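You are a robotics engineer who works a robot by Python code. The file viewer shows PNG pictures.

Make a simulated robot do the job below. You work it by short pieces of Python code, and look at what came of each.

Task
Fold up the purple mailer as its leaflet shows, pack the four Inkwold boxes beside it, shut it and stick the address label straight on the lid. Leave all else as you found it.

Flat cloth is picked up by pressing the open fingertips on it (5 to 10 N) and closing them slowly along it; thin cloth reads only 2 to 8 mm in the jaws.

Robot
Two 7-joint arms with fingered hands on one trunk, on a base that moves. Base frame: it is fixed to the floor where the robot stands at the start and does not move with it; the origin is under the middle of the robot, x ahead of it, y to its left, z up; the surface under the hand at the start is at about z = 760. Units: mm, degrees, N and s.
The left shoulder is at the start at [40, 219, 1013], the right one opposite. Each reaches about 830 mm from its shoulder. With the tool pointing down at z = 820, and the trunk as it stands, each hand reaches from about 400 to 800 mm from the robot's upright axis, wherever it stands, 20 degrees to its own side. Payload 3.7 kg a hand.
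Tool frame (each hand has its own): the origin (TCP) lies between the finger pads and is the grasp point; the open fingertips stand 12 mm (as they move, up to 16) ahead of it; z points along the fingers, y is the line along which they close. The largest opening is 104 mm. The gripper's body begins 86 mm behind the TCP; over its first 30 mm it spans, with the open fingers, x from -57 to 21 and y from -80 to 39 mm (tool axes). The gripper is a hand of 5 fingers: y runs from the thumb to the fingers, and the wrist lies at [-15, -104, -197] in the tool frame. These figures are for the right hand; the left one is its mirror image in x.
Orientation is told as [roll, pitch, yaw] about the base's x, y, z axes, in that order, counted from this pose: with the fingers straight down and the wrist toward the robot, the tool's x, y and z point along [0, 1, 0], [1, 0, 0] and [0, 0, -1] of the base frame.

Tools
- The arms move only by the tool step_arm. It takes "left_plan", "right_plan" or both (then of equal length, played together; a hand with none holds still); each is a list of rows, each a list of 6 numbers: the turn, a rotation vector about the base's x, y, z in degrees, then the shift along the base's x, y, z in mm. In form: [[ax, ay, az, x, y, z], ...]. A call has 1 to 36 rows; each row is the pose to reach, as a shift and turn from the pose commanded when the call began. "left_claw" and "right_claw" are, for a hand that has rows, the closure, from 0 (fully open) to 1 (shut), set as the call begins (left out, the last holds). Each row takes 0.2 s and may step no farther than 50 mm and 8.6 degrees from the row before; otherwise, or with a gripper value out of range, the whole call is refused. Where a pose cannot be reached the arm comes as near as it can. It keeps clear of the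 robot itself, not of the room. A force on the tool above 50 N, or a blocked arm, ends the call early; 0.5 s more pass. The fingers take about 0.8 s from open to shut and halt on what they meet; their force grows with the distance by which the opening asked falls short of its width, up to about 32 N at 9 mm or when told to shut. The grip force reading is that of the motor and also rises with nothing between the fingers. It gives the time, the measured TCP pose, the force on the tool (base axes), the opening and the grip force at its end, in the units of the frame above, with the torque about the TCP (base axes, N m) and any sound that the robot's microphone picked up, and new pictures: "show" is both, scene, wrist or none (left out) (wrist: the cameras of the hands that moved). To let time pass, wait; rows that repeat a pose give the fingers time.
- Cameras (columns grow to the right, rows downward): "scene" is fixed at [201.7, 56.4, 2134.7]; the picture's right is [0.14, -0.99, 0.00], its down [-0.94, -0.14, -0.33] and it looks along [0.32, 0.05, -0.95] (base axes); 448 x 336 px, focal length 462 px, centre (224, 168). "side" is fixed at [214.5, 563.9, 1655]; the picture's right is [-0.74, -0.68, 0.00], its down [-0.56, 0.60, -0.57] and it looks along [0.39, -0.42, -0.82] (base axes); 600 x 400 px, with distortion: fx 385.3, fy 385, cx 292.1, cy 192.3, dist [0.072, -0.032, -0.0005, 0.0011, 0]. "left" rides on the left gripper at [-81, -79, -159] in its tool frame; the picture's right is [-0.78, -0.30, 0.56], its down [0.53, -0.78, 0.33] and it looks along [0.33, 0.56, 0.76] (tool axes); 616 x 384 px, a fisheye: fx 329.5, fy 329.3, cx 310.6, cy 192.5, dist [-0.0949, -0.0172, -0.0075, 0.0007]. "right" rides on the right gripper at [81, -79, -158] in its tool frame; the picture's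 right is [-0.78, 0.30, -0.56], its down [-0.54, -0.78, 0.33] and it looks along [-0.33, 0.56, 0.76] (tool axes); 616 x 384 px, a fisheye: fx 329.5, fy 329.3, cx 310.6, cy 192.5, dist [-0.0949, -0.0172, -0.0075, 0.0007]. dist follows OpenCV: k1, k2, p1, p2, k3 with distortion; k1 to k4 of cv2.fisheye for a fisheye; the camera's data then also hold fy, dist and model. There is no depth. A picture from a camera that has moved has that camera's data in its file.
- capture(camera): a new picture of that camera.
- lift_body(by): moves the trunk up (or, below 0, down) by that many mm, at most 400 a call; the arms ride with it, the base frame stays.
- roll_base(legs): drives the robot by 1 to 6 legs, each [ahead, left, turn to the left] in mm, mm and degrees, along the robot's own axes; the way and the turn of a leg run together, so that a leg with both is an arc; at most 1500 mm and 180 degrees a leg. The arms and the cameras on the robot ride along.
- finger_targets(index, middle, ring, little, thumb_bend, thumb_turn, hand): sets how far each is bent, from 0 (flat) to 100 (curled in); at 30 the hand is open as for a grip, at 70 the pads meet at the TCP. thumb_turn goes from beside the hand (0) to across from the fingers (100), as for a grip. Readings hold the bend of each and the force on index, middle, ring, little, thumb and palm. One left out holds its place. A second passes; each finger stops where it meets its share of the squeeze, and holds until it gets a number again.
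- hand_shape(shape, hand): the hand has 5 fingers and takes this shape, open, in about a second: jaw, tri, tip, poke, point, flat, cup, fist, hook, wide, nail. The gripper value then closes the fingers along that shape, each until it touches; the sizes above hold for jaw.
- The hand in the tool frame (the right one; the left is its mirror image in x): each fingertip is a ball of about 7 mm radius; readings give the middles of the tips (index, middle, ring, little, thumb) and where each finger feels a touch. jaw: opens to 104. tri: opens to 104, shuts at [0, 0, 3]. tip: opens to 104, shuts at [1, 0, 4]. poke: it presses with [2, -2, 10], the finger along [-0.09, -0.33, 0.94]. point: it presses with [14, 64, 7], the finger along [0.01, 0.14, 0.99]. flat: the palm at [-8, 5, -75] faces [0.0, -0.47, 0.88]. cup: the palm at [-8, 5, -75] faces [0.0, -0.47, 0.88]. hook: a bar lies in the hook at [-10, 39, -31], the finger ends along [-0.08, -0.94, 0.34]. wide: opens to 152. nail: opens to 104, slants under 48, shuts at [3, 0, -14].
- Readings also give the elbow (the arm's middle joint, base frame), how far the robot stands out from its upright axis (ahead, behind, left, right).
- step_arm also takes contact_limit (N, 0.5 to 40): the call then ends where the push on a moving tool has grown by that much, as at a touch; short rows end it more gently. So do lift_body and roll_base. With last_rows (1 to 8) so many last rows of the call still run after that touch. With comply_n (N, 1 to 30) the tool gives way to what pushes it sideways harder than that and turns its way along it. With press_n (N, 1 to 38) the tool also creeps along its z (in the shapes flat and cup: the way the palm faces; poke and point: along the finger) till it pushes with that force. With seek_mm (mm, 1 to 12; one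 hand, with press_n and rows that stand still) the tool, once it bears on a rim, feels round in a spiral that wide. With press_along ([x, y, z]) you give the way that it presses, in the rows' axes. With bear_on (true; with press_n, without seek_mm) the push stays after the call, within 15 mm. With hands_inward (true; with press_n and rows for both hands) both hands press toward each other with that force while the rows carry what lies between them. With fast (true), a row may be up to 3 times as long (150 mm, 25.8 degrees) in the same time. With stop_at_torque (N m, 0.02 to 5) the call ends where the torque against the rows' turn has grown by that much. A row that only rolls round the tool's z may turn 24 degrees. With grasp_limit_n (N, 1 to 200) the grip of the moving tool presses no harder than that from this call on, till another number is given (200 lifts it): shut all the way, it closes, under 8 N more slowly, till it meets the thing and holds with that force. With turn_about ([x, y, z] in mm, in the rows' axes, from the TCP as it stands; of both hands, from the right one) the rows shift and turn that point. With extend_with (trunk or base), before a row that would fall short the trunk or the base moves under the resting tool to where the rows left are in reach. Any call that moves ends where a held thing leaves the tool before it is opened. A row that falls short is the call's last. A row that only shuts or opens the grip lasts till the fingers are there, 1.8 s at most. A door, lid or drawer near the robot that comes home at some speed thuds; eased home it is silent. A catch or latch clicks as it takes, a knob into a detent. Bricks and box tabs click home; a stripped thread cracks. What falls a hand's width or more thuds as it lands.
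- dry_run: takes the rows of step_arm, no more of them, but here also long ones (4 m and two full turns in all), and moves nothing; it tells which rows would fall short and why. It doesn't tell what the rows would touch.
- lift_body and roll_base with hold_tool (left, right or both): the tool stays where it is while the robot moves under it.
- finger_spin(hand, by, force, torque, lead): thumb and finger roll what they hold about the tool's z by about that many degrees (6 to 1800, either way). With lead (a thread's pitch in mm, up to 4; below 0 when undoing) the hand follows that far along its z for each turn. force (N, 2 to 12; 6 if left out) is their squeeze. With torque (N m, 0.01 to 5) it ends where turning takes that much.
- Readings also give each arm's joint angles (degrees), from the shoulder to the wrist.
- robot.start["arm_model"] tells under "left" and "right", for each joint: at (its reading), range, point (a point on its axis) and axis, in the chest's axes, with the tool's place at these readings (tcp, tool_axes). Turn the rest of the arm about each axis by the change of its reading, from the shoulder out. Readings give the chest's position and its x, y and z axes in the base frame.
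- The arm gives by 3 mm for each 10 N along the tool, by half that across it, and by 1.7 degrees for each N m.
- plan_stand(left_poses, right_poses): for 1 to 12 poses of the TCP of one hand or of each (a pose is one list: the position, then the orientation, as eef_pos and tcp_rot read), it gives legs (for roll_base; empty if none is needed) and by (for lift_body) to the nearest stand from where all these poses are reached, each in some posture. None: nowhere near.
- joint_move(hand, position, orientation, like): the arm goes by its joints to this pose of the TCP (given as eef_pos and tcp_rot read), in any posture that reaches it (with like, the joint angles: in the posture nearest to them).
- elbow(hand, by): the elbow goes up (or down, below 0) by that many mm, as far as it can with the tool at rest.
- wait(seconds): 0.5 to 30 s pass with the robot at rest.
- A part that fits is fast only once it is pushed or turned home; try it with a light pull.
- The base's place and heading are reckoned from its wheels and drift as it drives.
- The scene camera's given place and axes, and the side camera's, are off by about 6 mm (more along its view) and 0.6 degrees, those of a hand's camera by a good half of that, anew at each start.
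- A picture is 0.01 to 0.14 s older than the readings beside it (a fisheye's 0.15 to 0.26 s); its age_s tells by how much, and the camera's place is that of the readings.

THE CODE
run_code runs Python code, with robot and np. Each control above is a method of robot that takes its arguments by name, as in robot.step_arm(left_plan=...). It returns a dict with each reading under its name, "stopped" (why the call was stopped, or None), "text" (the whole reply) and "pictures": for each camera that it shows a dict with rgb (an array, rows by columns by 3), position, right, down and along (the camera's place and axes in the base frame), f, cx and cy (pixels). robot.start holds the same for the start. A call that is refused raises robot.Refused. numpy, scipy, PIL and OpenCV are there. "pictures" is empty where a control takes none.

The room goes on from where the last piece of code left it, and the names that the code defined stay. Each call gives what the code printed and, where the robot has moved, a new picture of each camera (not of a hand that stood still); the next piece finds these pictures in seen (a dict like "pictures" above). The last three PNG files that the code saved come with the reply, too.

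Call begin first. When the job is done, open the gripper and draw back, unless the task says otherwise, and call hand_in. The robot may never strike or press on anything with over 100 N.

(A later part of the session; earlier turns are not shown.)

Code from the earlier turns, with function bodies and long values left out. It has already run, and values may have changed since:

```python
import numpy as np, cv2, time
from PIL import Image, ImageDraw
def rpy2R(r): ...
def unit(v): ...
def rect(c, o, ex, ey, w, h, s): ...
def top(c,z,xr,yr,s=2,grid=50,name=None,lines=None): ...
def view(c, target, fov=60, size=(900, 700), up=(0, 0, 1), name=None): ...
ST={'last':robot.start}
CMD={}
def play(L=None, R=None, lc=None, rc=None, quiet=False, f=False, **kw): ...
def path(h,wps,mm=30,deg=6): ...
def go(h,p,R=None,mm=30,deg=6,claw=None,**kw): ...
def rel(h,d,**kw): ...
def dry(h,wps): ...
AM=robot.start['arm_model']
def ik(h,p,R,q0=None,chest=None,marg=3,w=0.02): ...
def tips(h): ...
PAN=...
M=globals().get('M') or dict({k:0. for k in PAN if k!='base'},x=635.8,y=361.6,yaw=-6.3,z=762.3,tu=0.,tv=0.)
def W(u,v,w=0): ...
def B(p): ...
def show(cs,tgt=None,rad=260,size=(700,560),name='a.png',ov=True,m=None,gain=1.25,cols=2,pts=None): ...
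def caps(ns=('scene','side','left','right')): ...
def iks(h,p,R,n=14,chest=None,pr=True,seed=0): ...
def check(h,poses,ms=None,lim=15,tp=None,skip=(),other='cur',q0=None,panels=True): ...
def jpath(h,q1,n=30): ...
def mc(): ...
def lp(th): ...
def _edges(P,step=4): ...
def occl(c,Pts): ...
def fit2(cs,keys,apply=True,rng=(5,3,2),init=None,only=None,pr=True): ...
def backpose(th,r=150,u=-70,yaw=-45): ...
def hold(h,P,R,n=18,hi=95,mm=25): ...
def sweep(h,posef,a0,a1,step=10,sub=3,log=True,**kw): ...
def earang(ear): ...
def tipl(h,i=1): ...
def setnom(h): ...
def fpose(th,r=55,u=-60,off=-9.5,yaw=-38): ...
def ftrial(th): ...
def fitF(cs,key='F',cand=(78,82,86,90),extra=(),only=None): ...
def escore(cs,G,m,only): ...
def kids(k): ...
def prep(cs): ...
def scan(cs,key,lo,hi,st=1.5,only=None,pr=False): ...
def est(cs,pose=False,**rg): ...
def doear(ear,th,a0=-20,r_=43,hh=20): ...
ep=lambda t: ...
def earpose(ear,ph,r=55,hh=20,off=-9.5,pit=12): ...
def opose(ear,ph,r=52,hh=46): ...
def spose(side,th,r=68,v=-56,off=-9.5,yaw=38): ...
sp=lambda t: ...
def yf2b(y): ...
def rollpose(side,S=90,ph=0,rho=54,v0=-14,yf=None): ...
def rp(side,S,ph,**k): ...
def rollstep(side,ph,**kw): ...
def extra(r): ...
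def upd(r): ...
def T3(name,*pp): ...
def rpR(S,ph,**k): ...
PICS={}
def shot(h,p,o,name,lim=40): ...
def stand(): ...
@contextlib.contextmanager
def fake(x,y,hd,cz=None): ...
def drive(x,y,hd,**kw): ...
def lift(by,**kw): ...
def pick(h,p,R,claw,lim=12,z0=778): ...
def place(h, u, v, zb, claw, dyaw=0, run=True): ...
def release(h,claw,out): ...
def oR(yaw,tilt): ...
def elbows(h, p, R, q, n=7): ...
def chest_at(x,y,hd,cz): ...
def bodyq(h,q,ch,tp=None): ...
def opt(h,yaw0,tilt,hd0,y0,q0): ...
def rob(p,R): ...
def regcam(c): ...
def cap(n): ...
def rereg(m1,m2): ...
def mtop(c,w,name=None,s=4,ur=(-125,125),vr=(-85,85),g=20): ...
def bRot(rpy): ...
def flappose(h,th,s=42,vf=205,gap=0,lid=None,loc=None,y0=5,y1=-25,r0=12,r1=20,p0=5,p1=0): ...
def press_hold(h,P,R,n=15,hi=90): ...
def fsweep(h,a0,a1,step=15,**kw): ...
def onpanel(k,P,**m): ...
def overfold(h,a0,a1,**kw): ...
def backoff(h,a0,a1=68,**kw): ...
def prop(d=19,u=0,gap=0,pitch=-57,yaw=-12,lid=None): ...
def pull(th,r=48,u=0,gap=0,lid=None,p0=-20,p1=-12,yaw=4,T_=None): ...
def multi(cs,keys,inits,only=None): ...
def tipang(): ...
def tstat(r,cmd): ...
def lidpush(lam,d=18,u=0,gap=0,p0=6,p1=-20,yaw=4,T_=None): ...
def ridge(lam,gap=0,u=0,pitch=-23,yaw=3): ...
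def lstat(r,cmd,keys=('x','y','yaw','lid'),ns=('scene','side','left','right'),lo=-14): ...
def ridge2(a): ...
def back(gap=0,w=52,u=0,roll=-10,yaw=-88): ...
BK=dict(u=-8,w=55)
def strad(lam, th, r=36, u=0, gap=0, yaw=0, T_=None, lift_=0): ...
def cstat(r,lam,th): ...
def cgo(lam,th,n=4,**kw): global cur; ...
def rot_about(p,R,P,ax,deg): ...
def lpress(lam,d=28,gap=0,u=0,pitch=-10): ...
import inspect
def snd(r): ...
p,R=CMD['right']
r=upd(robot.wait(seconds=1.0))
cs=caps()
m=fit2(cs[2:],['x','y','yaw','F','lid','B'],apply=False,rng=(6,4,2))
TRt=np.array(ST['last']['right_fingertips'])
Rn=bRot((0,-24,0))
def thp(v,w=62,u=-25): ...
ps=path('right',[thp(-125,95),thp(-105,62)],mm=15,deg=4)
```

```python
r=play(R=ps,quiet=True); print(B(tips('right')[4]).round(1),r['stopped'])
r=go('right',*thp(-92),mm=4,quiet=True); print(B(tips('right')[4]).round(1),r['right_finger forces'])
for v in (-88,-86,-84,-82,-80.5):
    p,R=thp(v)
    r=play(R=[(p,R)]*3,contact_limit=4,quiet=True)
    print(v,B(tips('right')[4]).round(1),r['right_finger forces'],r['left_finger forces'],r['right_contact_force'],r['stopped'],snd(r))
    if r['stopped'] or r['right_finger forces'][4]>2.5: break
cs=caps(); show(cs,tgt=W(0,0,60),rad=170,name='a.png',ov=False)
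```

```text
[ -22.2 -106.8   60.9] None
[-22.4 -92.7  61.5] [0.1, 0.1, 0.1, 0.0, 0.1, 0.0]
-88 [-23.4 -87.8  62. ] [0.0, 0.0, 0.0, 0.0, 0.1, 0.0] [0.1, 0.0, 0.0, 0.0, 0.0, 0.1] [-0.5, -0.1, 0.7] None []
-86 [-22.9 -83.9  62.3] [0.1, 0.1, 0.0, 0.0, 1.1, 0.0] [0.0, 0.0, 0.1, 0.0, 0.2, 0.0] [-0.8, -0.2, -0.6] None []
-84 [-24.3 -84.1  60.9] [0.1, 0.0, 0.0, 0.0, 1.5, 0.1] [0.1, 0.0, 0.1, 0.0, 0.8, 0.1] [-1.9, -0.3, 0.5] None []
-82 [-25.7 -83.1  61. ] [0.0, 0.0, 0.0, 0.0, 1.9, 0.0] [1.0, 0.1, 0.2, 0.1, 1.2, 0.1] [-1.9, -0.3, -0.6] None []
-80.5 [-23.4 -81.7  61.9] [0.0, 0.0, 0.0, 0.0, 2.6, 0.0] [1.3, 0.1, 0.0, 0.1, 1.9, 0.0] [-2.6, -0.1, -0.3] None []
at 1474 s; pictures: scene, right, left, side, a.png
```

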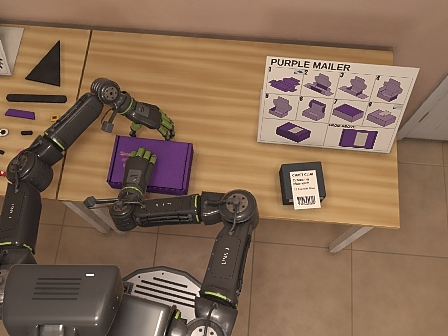

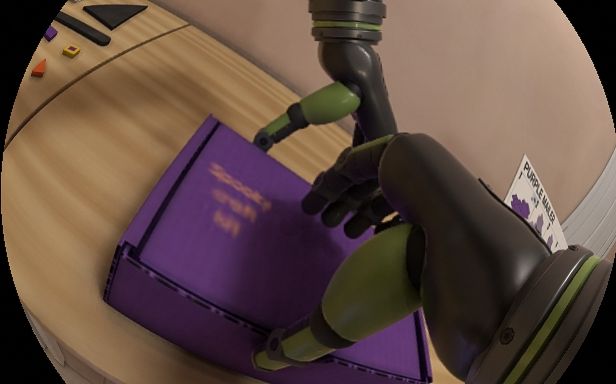

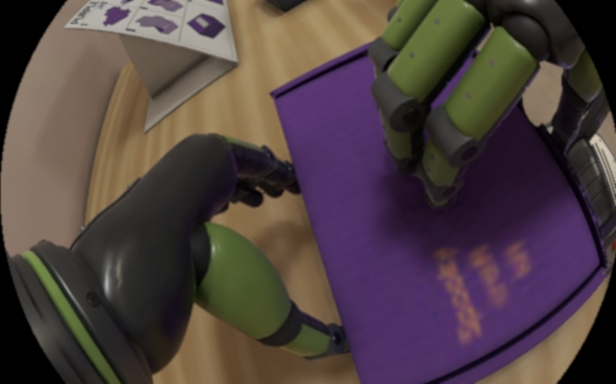

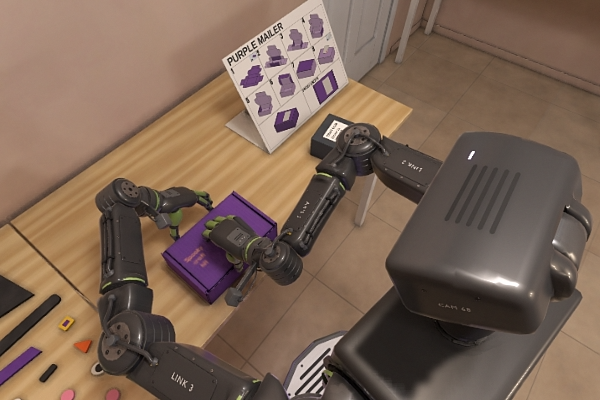

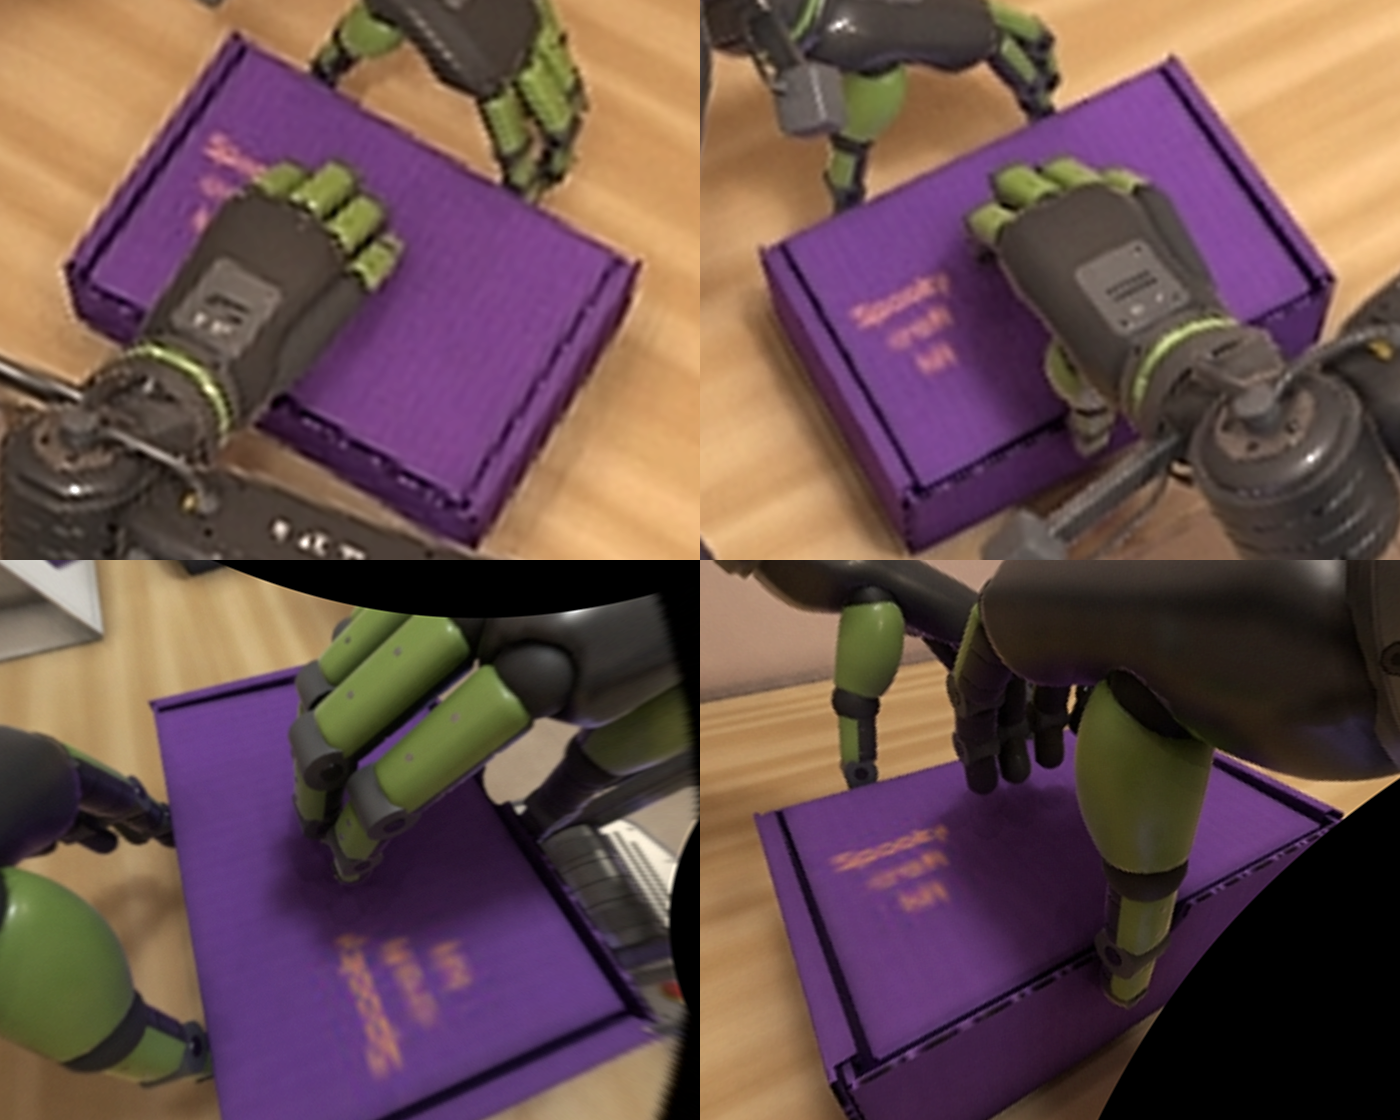

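```python
for v in (-79,-77.5,-76):
    p,R=thp(v)
    r=play(R=[(p,R)]*3,contact_limit=4,quiet=True)
    print(v,B(tips('right')[4]).round(1),r['right_finger forces'],r['left_finger forces'],r['right_contact_force'],r['stopped'],snd(r))
    if r['stopped'] or r['right_finger forces'][4]>4.5: break
c1=caps(('left','right'))
r=go('right',*thp(-100),mm=4,quiet=True)
r=go('right',*thp(-125,110),mm=15,quiet=True)
cs=caps()
m=fit2(cs[2:],['x','y','yaw','lid','B'],apply=False,rng=(6,4,2))
show(c1+cs[2:],tgt=W(0,0,60),rad=170,name='a.png',ov=False)
```

```text
-79 [-25.  -81.   60.5] [0.0, 0.0, 0.0, 0.0, 2.9, 0.0] [0.3, 0.0, 0.0, 0.0, 2.0, 0.0] [-2.0, -0.5, 0.2] None []
-77.5 [-25.3 -79.   61.9] [0.0, 0.0, 0.0, 0.1, 2.7, 0.1] [0.3, 0.0, 0.1, 0.0, 2.0, 0.1] [-2.2, 0.3, -1.1] None []
-76 [-24.4 -79.1  62.3] [0.0, 0.0, 0.0, 0.0, 3.3, 0.0] [0.3, 0.0, 0.0, 0.0, 2.4, 0.0] [-3.4, 0.2, 0.2] None []
fit2 x=625.1 y=334.9 yaw=0.4 lid=90.8 B=90.1 n 1007 med 0.75
at 1484 s; pictures: scene, right, left, side, a.png
```

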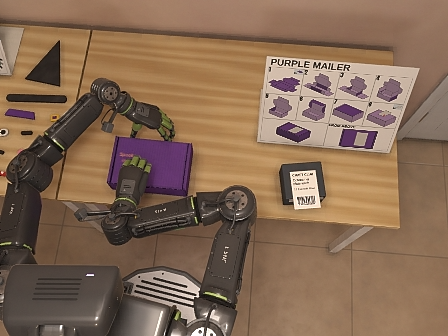

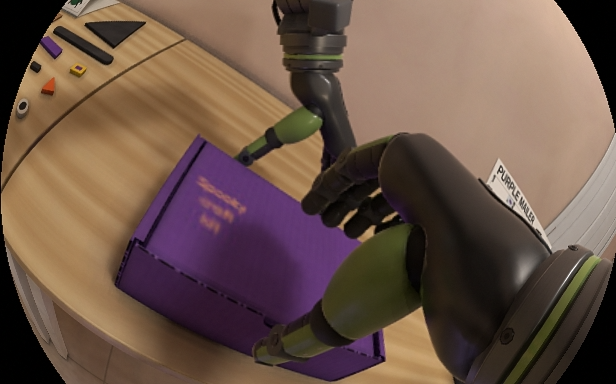

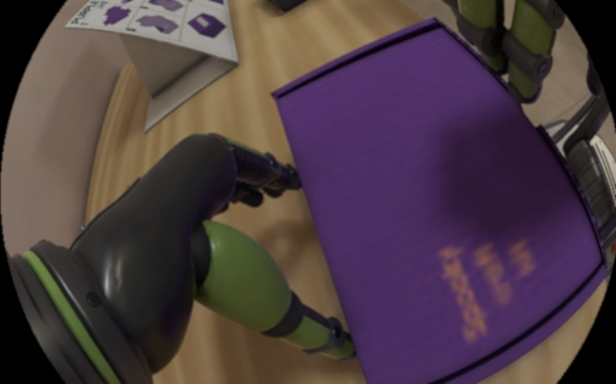

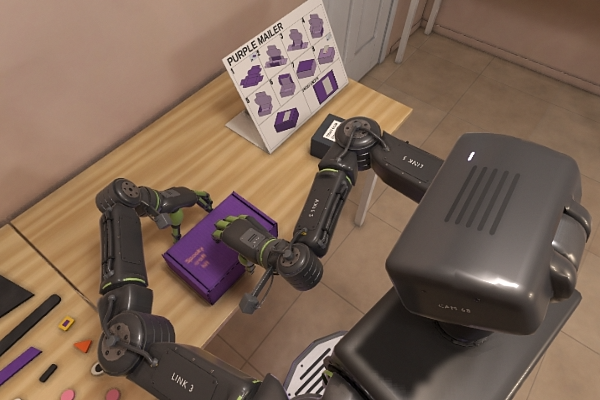

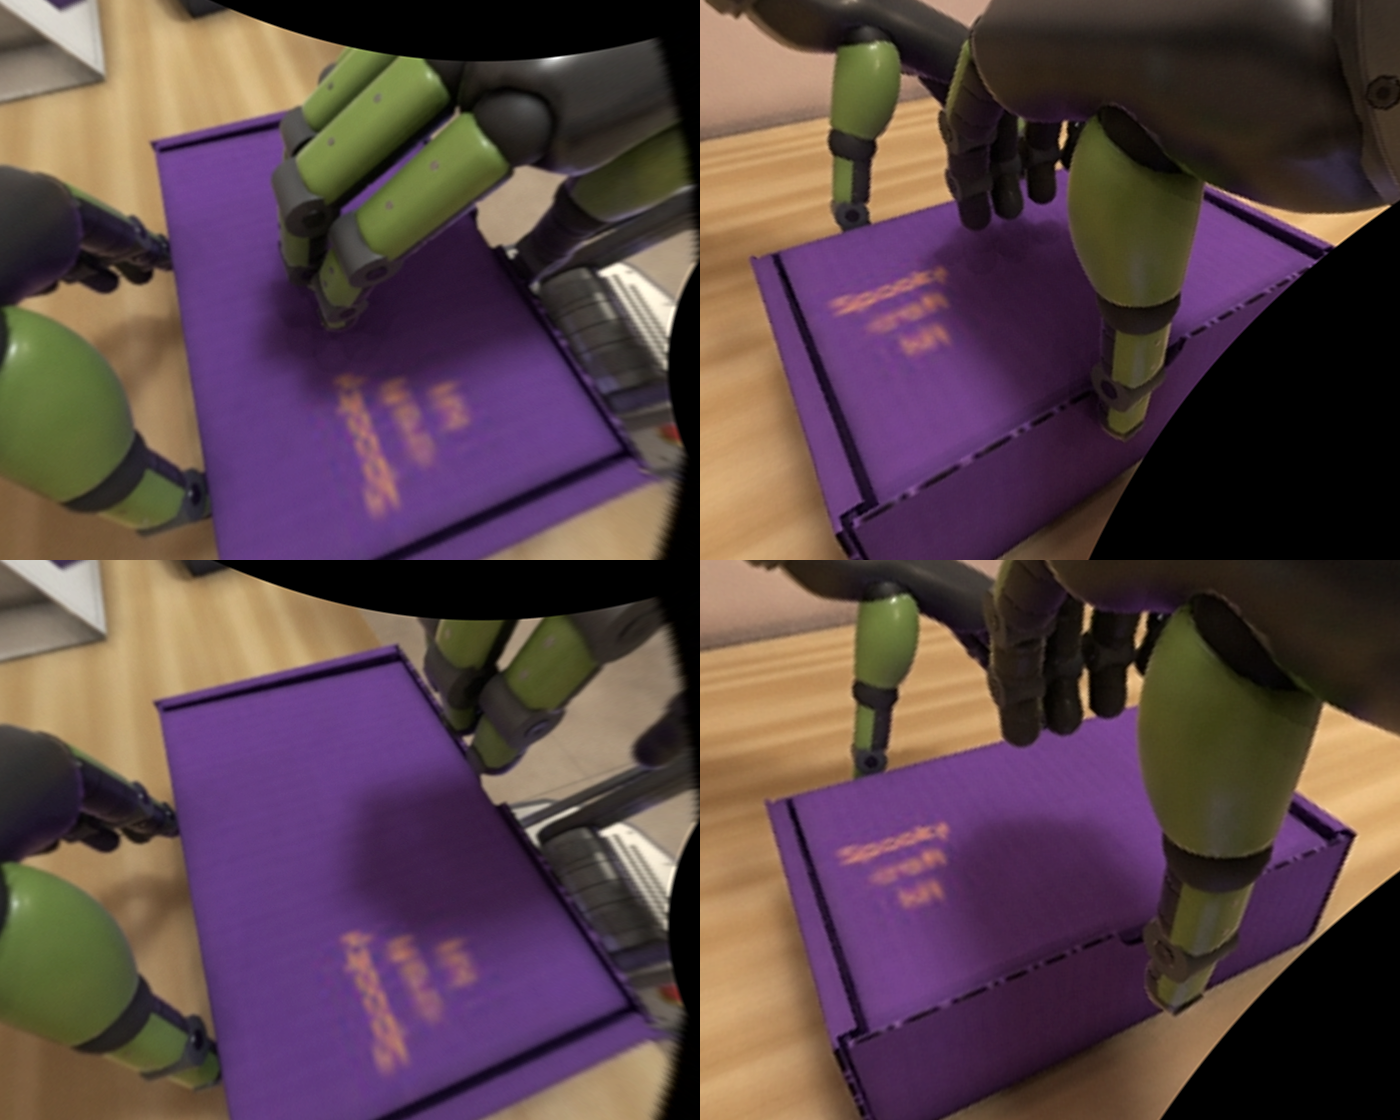

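```python
M.update(x=m['x'],y=m['y'],yaw=m['yaw'],lid=91,B=90,F=89)
print(BK)
p1,R1=back(gap=25,**BK)
wps=[(p1,R1),(p1+[0,0,70],R1),(p1+[-20,130,190],rpy2R([0,0,-60]))]
ps=path('left',wps,mm=20,deg=5); check('left',ps,lim=15)
```

```text
{'u': -8, 'w': 55}
left n=15 ikerr 0 (30, 'J6', 5) [ 84.  48. -61.  81.  95. -79. -20.] B:14(th@0) lid:15(th@0)
at 1484 s; pictures: none, as the robot has not moved
```

```python
r=play(L=ps)
p,R=CMD['right']
r=go('right',p+[0,-60,70],rpy2R([0,-10,0]),mm=20,deg=4)
cs=caps()
Image.fromarray(PICS['g1']['rgb']).resize((1232,768),Image.LANCZOS).save('g1.png')
print(PICS.keys())
show(cs,tgt=W(0,0,60),rad=170,name='a.png',ov=False)
```

```text
t=1487.6 stop=None
  L p=[ 718.9  472.6 1008.7] rpy=[ -0.1  -0.4 -59.9] F=[-0.2  0.1 -0.1] w=102.8 g=0.1
  >> left joints allow a turn about the tool's z of: [70.0, -180.0]
t=1489.2 stop=None
  R p=[560.8 295.8 968.1] rpy=[  0.1 -10.   -0.1] F=[ 0.2  0.6 -0.3] w=80.7 g=0.0
  >> right joints allow a turn about the tool's z of: [90.0, -240.0]
dict_keys(['y1', 'o1', 'o2', 'k1', 'o3', 'k2', 'y2', 'g1'])
at 1489 s; pictures: scene, right, left, side, g1.png, a.png
```

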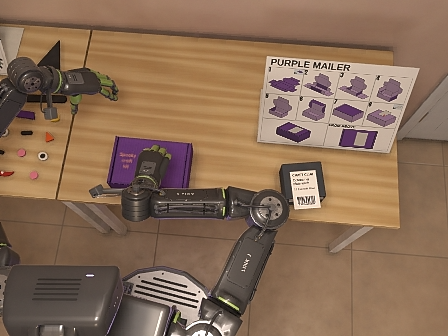

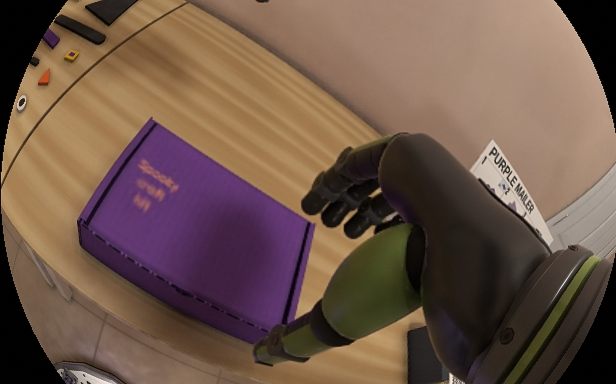

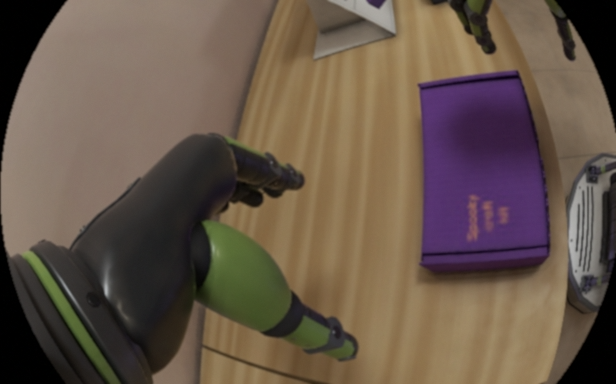

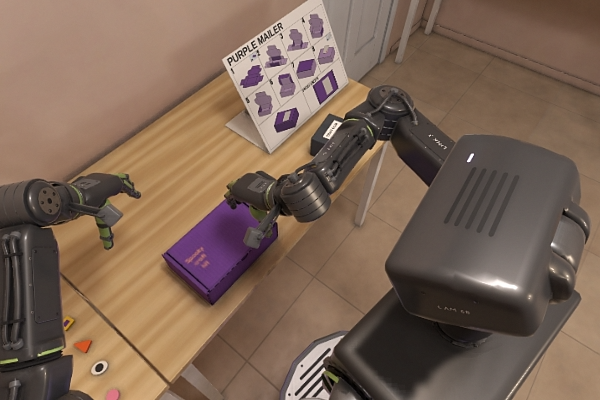

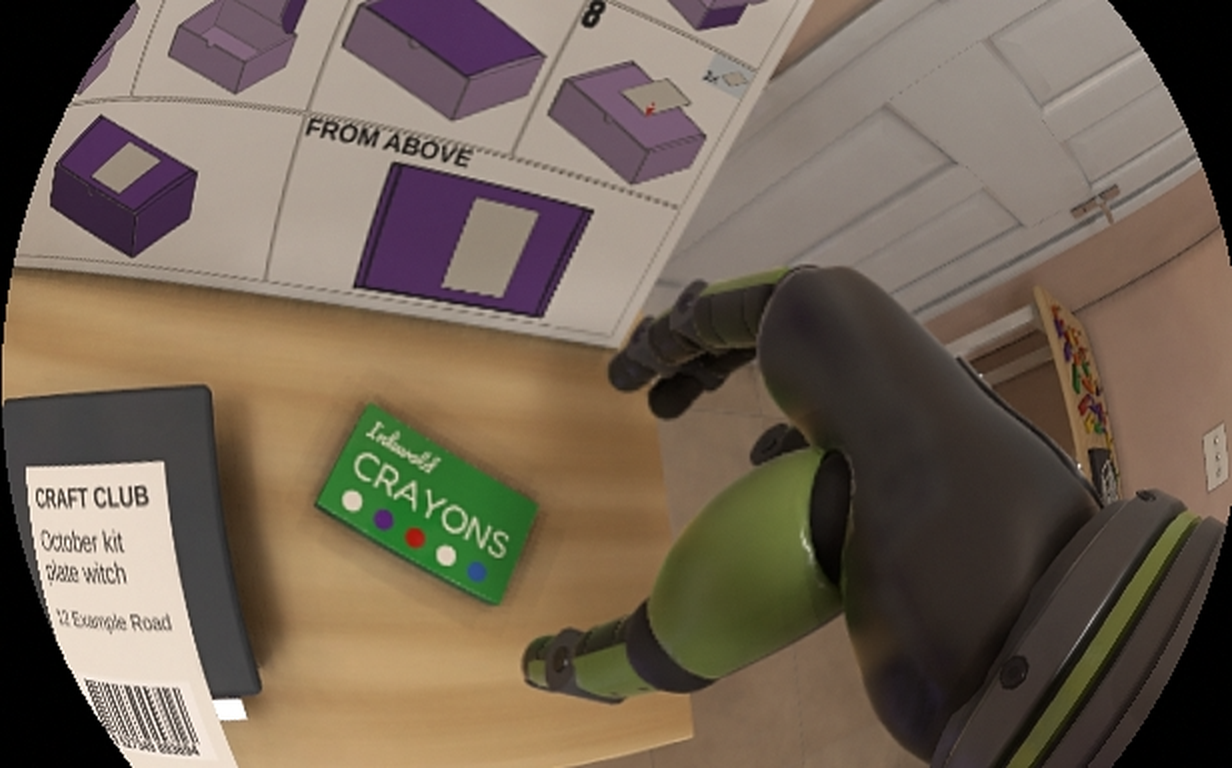

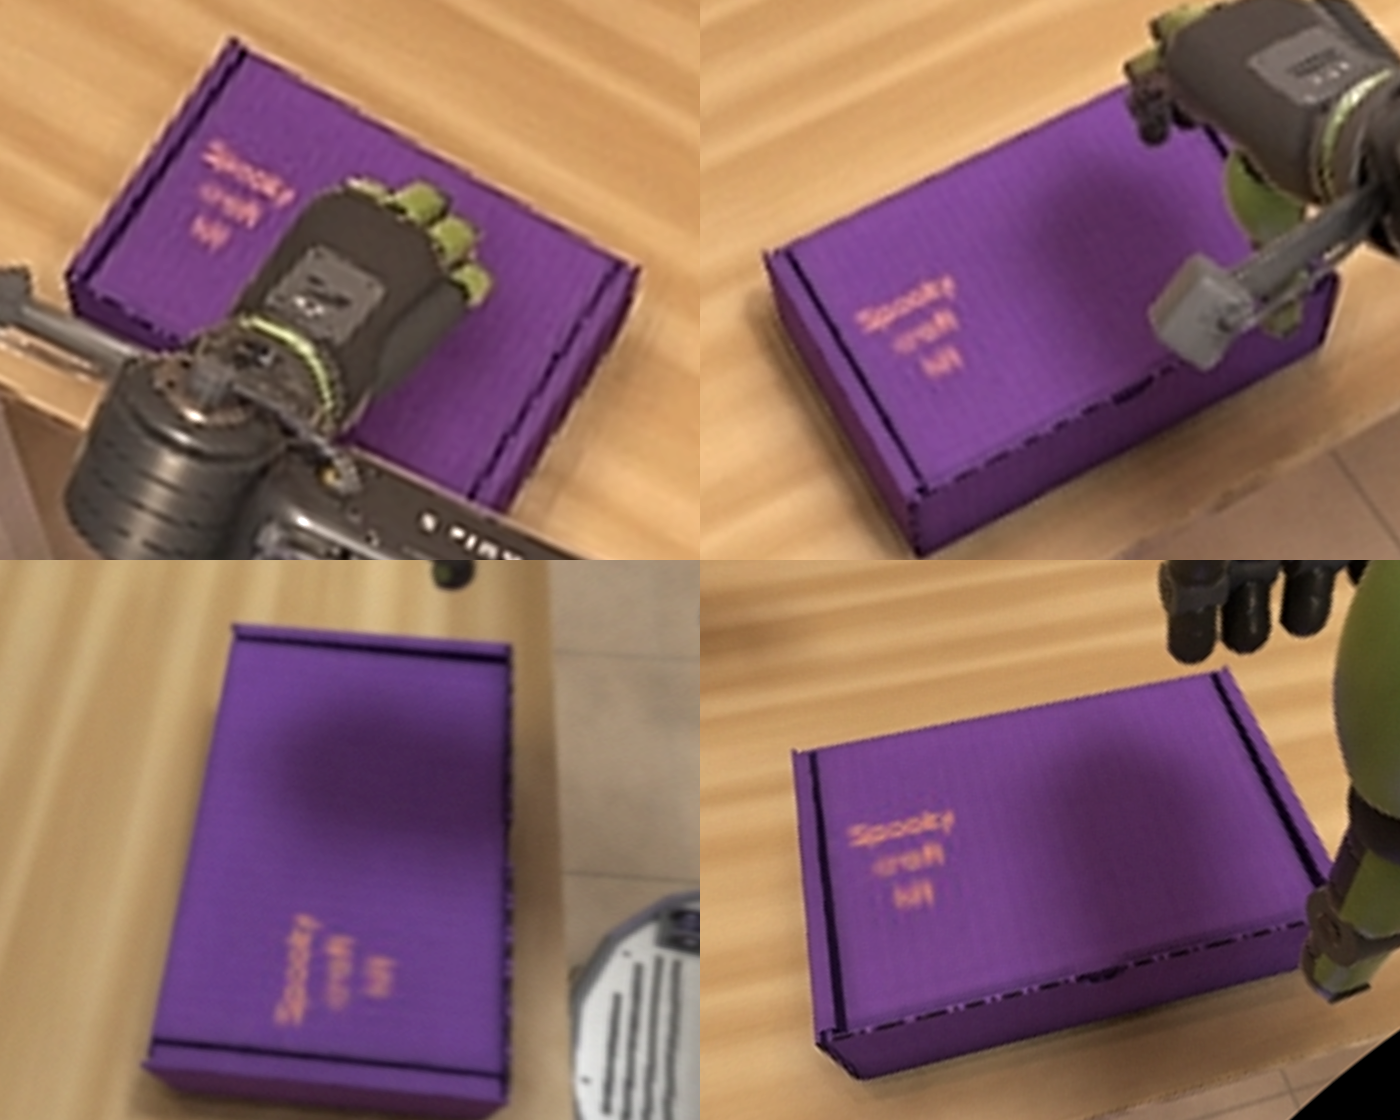

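```python
rg=np.array(AM['right']['range'])
def best(h,p,R,n=6):
    k=iks(h,p,R,n=n,pr=False)
    return k
import time
t0=time.time()
Pg=np.array([559,-139,835.])
for (x,y,hd,cz) in [(-50,100,0,1107),(-50,100,0,1000),(-100,50,0,1107),(-100,50,0,1200),(-100,0,0,1000),(0,0,0,1200),(0,100,0,1200),(-50,-50,0,1107)]:
    with fake(x,y,hd,cz):
        for pt in (-90,-75):
            print((x,y,hd,cz),pt)
            iks('right',Pg,rpy2R([0,pt,12]),n=6)
print(time.time()-t0)
```

```text
(-50, 100, 0, 1107) -90
  marg 54 [ 24.  31. -45.  63.  49.  61.  -8.] elbow [ 116. -269.  859.]
  marg 8 [  52.   38. -104.   63.  -86.  -85.  164.] elbow [ 194. -296.  944.]
(-50, 100, 0, 1107) -75
  marg 59 [ 17.  36. -36.  81.  57.  36. -18.] elbow [  83. -295.  862.]
  marg 37 [  9.  14.  -2.  81. -13.  25.  30.] elbow [  57. -193.  806.]
  marg 18 [ 52.  48. -95.  81. -83. -65. 154.] elbow [ 165. -340.  965.]
(-50, 100, 0, 1000) -90
  marg 57 [ 20.  37. -33.  87.  55.  42. -17.] elbow [  96. -298.  762.]
  marg 19 [ 56.  50. -92.  87. -87. -72. 153.] elbow [ 169. -349.  879.]
(-50, 100, 0, 1000) -75
  marg 45 [11. 24. -8. 99. 14.  6. 13.] elbow [  67. -243.  720.]
  marg 33 [ 44.  56. -69.  99. -79. -46. 139.] elbow [ 126. -371.  867.]
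(-100, 50, 0, 1107) -90
  marg 44 [ 33.  21. -48.  49.  47.  61.  -7.] elbow [ 117. -265.  863.]
  marg 6 [  56.   25. -108.   49.  -80.  -83.  166.] elbow [ 180. -285.  937.]
(-100, 50, 0, 1107) -75
  marg 49 [ 26.  26. -39.  70.  55.  34. -19.] elbow [  82. -297.  855.]
  marg 18 [  60.   36. -105.   70.  -74.  -67.  154.] elbow [ 169. -339.  970.]
(-100, 50, 0, 1200) -90
  none
(-100, 50, 0, 1200) -75
  marg 40 [ 32.  19. -51.  42.  48.  53.  -5.] elbow [ 112. -255.  949.]
  marg 3 [  49.   23. -104.   42.  -82.  -70.  169.] elbow [ 165. -272. 1002.]
(-100, 0, 0, 1000) -90
  marg 44 [ 30.  21. -37.  75.  52.  39. -24.] elbow [ 103. -318.  747.]
  marg 26 [ 59.  33. -92.  75. -82. -70. 146.] elbow [ 176. -375.  858.]
(-100, 0, 0, 1000) -75
  marg 43 [ 54.  39. -78.  89. -70. -50. 129.] elbow [ 150. -404.  853.]
  marg 33 [ 21.  10. -15.  89.  43.   5. -29.] elbow [  72. -266.  716.]
(0, 0, 0, 1200) -90
  marg 39 [ 21.  16. -51.  48.  45.  74. -13.] elbow [ 162. -288.  916.]
  marg 12 [  43.   19. -111.   48.  -82.  -96.  160.] elbow [ 243. -304.  972.]
(0, 0, 0, 1200) -75
  marg 46 [ 13.  23. -44.  72.  52.  48. -24.] elbow [ 119. -328.  914.]
  marg 25 [  43.   32. -102.   72.  -82.  -78.  147.] elbow [ 229. -367.  994.]
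(0, 100, 0, 1200) -90
  marg 41 [ 16.  18. -28.  45.  24.  72.   5.] elbow [ 140. -208.  913.]
(0, 100, 0, 1200) -75
  marg 58 [ 14.  35. -45.  69.  53.  53. -12.] elbow [ 117. -285.  942.]
  marg 13 [ 38.  42. -92.  69. -92. -73. 159.] elbow [ 192. -315. 1004.]
(-50, -50, 0, 1107) -90
  marg 37 [ 24.  14. -46.  64.  47.  57. -23.] elbow [ 130. -333.  830.]
  marg 24 [  51.   22. -102.   64.  -83.  -84.  148.] elbow [ 223. -368.  917.]
(-50, -50, 0, 1107) -75
  marg 38 [ 49.  31. -92.  82. -76. -66. 134.] elbow [ 203. -413.  923.]
  marg 37 [ 15.  14. -32.  82.  53.  29. -36.] elbow [  89. -332.  813.]
29.504571437835693
at 1489 s; pictures: none, as the robot has not moved
```

```python
r=drive(-40,100,0)
robot.hand_shape(shape='jaw',hand='right'); r=upd(robot.hand_shape(shape='jaw',hand='right'))
print(r['right_joint angles'],r['left_joint angles'])
# joint path to the level pinch, standing off the table
Pst=np.array([430,-160,900.]); Rst=rpy2R([0,-80,12])
q1,e=ik('right',Pst,Rst,np.array([20,35,-42,80,50,45,-10.])); print(q1,e)
ps=jpath('right',q1,n=36)
check('right',ps,lim=40)
print([tuple(p.round()) for p,_ in ps[::4]])
print(max(np.degrees(np.arccos(np.clip((np.trace(a[1].T@b[1])-1)/2,-1,1))) for a,b in zip(ps[:-1],ps[1:])))
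```

```text
t=1491.9 stop=None
  L p=[ 520.6  331.  1009.4] rpy=[ -0.1  -0.2 -52.5] F=[ 0.2 -0.4 -0.6] w=102.8 g=0.0
  R p=[386.2 138.5 967.2] rpy=[  0.3 -10.    7.1] F=[-0.7  0.  -0.3] w=80.7 g=0.1
[-38.6 105.4  -0.3] [-36.5, 108.4, 1104.5]
[88.6, 15.6, -80.8, 121.8, 45.6, -102.0, 90.2] [83.4, 48.0, -60.0, 82.6, 94.3, -78.9, -19.2]
[-11.8  52.  -21.7 112.9  66.9  43.2 -28.8] 0.01485079697620991
right n=36 ikerr 0 (18, 'J6', 0) [-17.  24.   4. 113.   9.  23.  16.] 
[(np.float64(382.0), np.float64(148.0), np.float64(958.0)), (np.float64(365.0), np.float64(179.0), np.float64(934.0)), (np.float64(359.0), np.float64(197.0), np.float64(927.0)), (np.float64(367.0), np.float64(198.0), np.float64(929.0)), (np.float64(387.0), np.float64(178.0), np.float64(932.0)), (np.float64(412.0), np.float64(136.0), np.float64(930.0)), (np.float64(435.0), np.float64(74.0), np.float64(922.0)), (np.float64(448.0), np.float64(-4.0), np.float64(911.0)), (np.float64(444.0), np.float64(-92.0), np.float64(902.0))]
5.115915468440084
at 1494 s; pictures: scene, right, left, side
```

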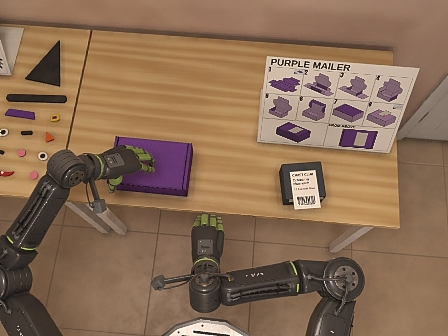

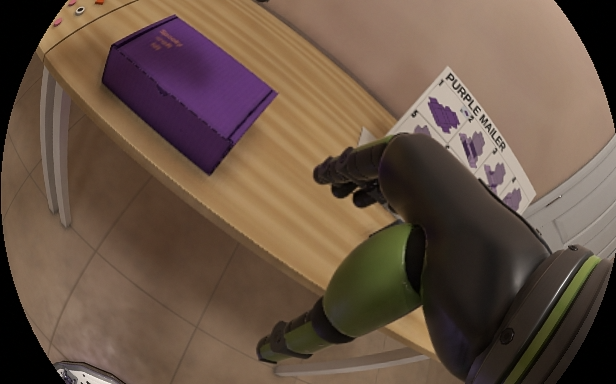

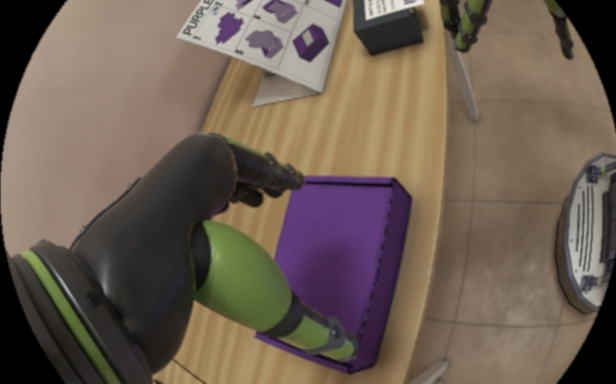

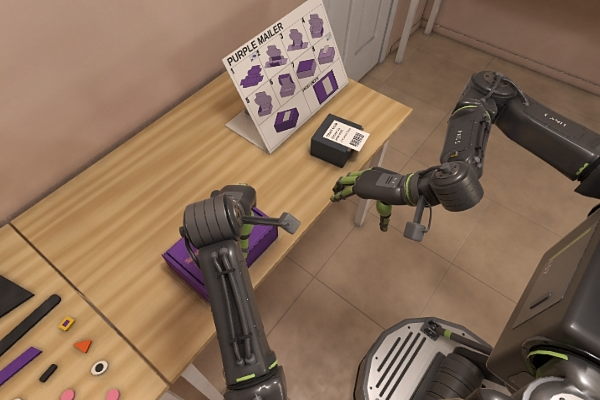

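```python
ps=path('right',[(np.array([520,-215,950.]),rpy2R([0,-20,12]))],mm=30,deg=5)
check('right',ps,lim=40)
r=play(R=ps); print(r['right_joint angles'])
cR1=cap('right'); cL1=cap('left')
view(cR1,np.array([590,-130,835.]),fov=60,size=(1000,800),name='v1.png')
top(cR1,835,(500,720),(-230,-30),s=4,grid=20,name='t1.png');
```

```text
right n=13 ikerr 0 (16, 'J4', 4) [ 81.  74. -81. 108.  59. -40.  35.] 
t=1497.6 stop=None
  R p=[ 517.9 -215.4  949.3] rpy=[ -0.2 -20.   12.1] F=[ 0.2 -0.2 -0.6] w=99.0 g=0.1
  >> right joints allow a turn about the tool's z of: [150.0, -180.0]
[79.5, 74.0, -78.2, 108.8, 58.6, -41.2, 35.2]
at 1498 s; pictures: scene, right, side, v1.png, t1.png
```

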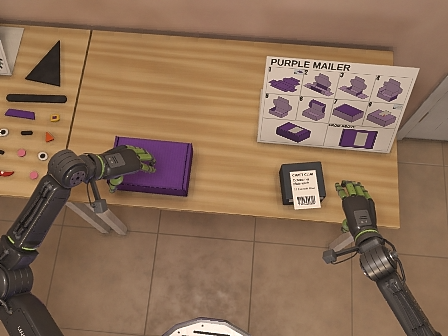

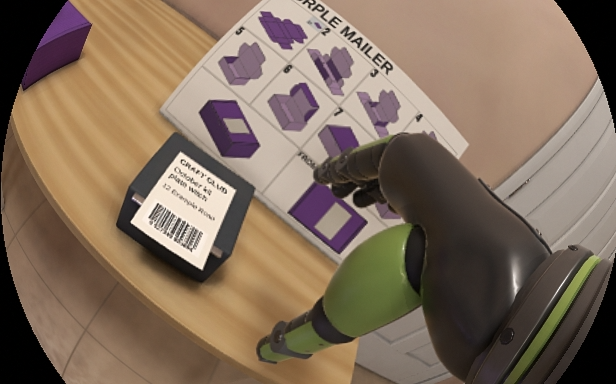

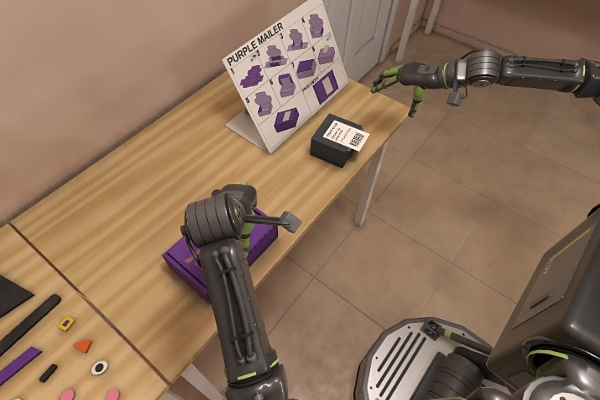

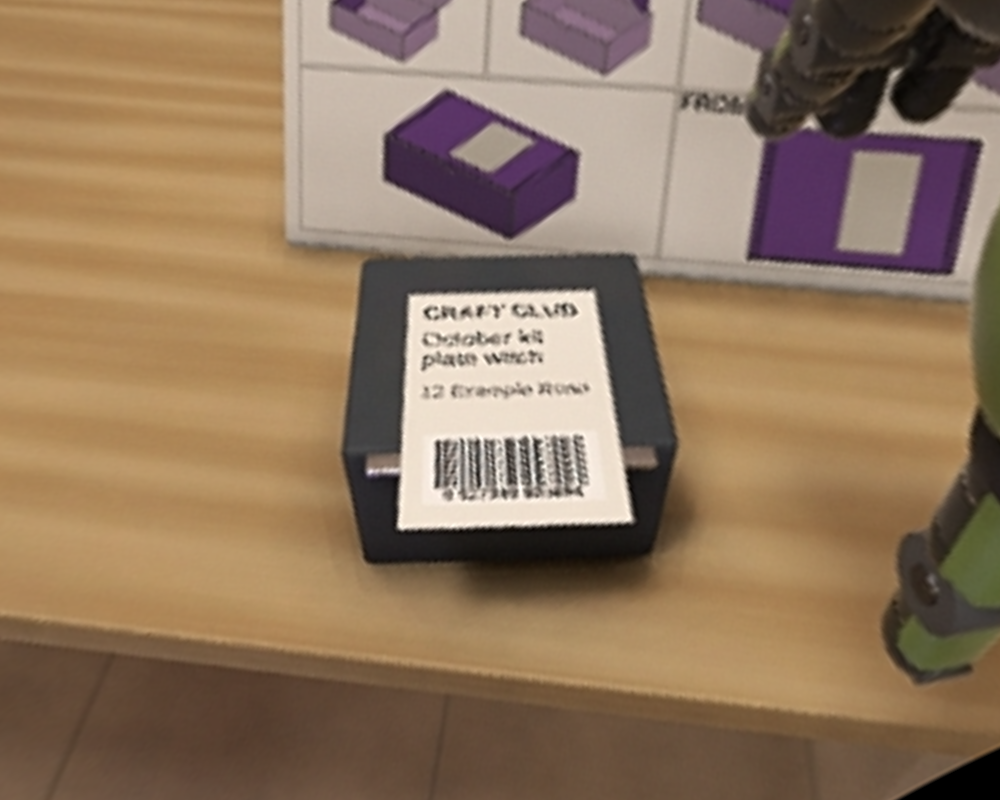

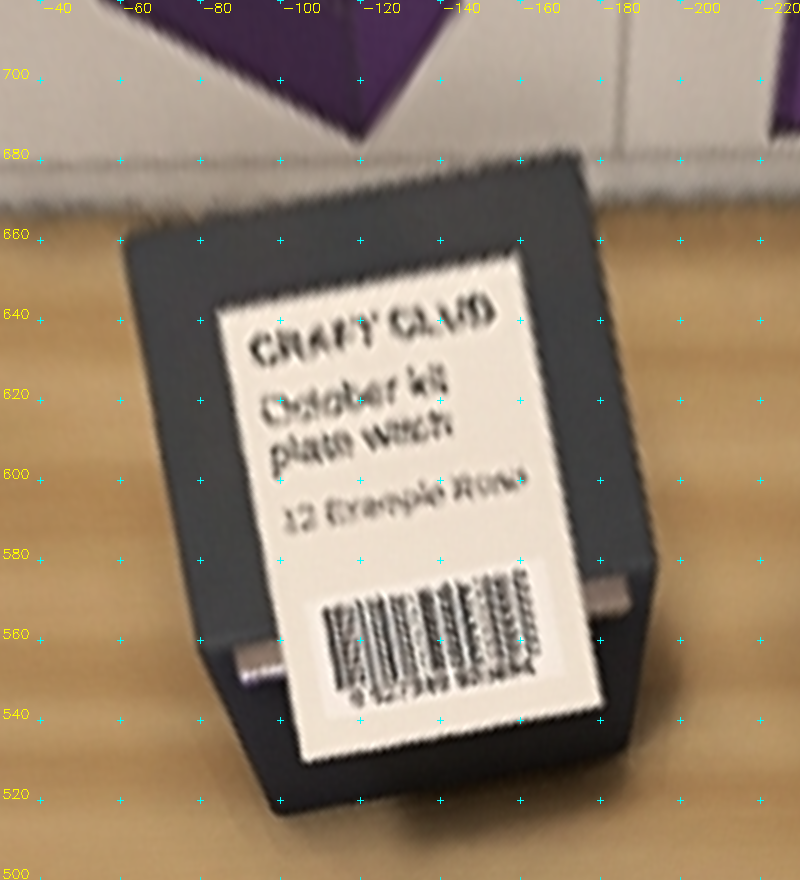

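```python
Pst=np.array([470,-200,880.]); Rst=rpy2R([0,-80,11])
q1,e=ik('right',Pst,Rst,np.array([10,35,-42,90,50,45,-10.])); print(q1,e)
ps=jpath('right',q1,n=30)
check('right',ps,lim=40)
print([tuple(int(v) for v in p) for p,_ in ps[::3]])
ps2=path('right',[(Pst,Rst)],mm=20,deg=4); check('right',ps2,lim=40)
```

```text
[ -3.9  51.2 -23.5 100.7  61.5  43.3 -18. ] 0.00785240851547417
right n=30 ikerr 0 (36, 'J4', 0) [ -9.  36.  -6. 101.  34.  31.   1.] 
[(523, -203, 946), (529, -169, 935), (532, -140, 927), (532, -117, 921), (530, -102, 917), (527, -96, 914), (522, -101, 910), (514, -116, 905), (502, -140, 898), (485, -173, 888)]
right n=16 ikerr 0 (18, 'J7', 15) [ 22.  66. -64. 101. -97. -63. 154.]
at 1498 s; pictures: none, as the robot has not moved
```

```python
r=rel('right',[-45,0,0],quiet=True)
Pst=np.array([460,-200,880.])
q1,e=ik('right',Pst,Rst,np.array([10,35,-42,90,50,45,-10.])); print(q1,e)
ps=jpath('right',q1,n=30)
check('right',ps,lim=40)
r=play(R=ps); print(r['right_joint angles'],r['right_elbow'])
cR2=cap('right')
view(cR2,np.array([560,-140,835.]),fov=50,size=(1000,800),name='v1.png');
```

```text
[ -6.4  51.9 -22.9 102.2  61.8  44.5 -18.6] 0.00831781077934752
right n=30 ikerr 0 (27, 'J4', 0) [-12.  34.  -3. 102.  29.  30.   4.] 
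t=1504.9 stop=None
  R p=[ 459.4 -200.6  879. ] rpy=[ -0.3 -80.   11. ] F=[-1.9  0.7 -0.8] w=99.0 g=0.0
  >> right joints allow a turn about the tool's z of: [50.0, -210.0]
[-12.4, 29.6, 1.4, 102.7, 18.2, 28.2, 12.2] [-39.4, -270.3, 830.6]
at 1505 s; pictures: scene, right, side, v1.png
```

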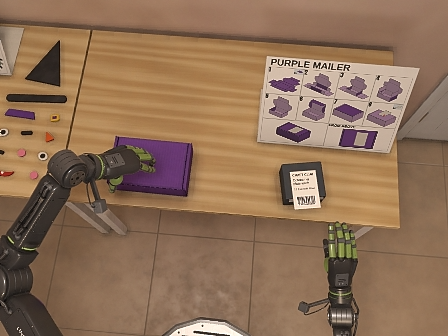

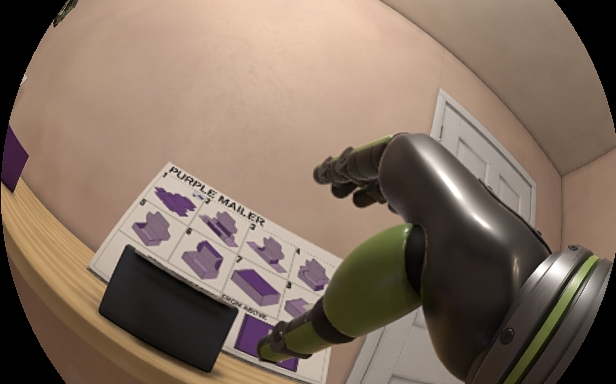

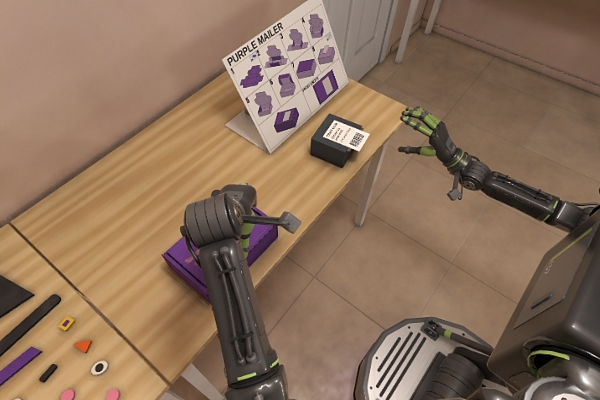

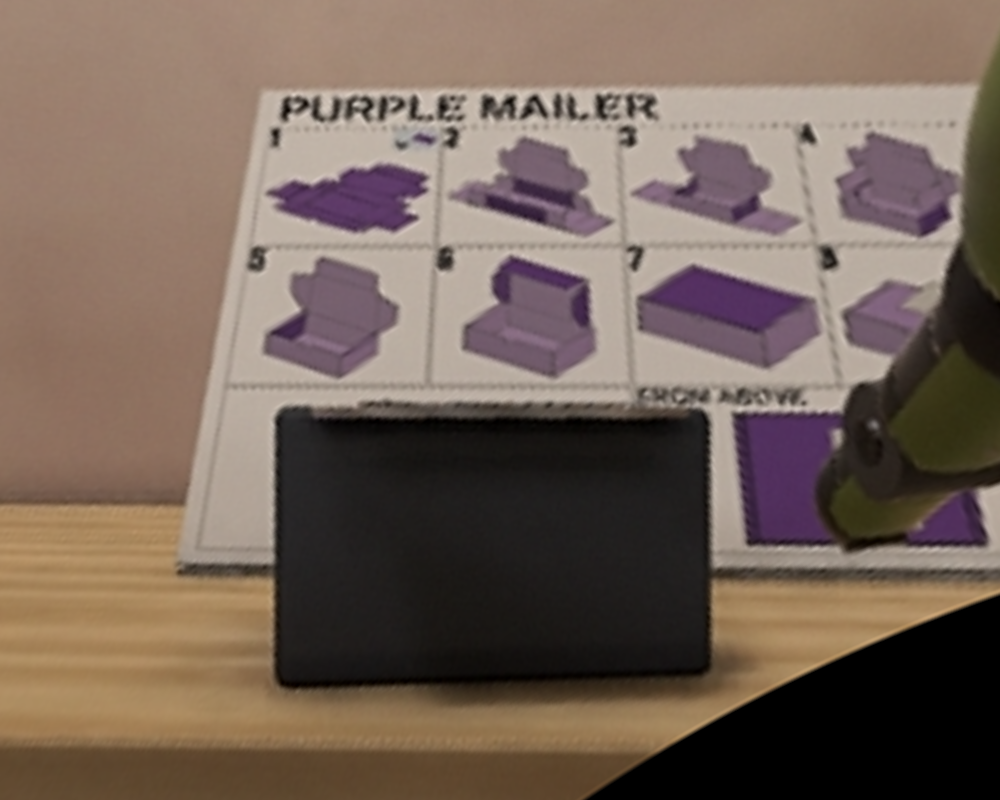

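```python
print(cR2['position'],cR1['position'])
# rectify on the vertical plane through the label's near edge
ey=unit(np.array([543.5-529.5,-180.7+105.3,0])); ex=np.array([-ey[1],ey[0],0]); print(ex,ey,np.degrees(np.arctan2(ex[1],ex[0])))
NC=np.array([536.5,-143,835.])
def rgrid(c,o,e1,e2,w,h,s,g=10,lab=None,gain=1.6):
    im=rect(c,o,e1,e2,w,h,s).astype(float); im=np.clip((im/255)**.7*255*gain*.75,0,255).astype(np.uint8).copy()
    for a in range(0,int(w)+1,g):
        for b in range(0,int(h)+1,g):
            cv2.drawMarker(im,(int(a*s),int(b*s)),(0,255,255),cv2.MARKER_CROSS,5,1)
    if lab:
        for a in range(0,int(w)+1,g): cv2.putText(im,str(lab[0](a)),(int(a*s)-8,12),0,.4,(255,255,0),1)
        for b in range(0,int(h)+1,g): cv2.putText(im,str(lab[1](b)),(2,int(b*s)-2),0,.4,(255,255,0),1)
    return im
im=rgrid(cR2,NC-70*ey+[0,0,25],ey,np.array([0,0,-1.]),140,110,8,lab=(lambda a:a-70,lambda b:860-b))
Image.fromarray(im).save('e.png')
def label_quad(c,z,xr,yr,s=4,thr=None):
    im=rect(c,np.array([xr[1],yr[1],z],float),np.array([0,-1.,0]),np.array([-1.,0,0]),yr[1]-yr[0],xr[1]-xr[0],s)
    return im
```

```text
[ 279.2 -152.3  831.8] [ 380.3 -161.7 1069.7]
[1.  0.2 0. ] [ 0.2 -1.   0. ] 10.518685567372993
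at 1505 s; pictures: e.png
```

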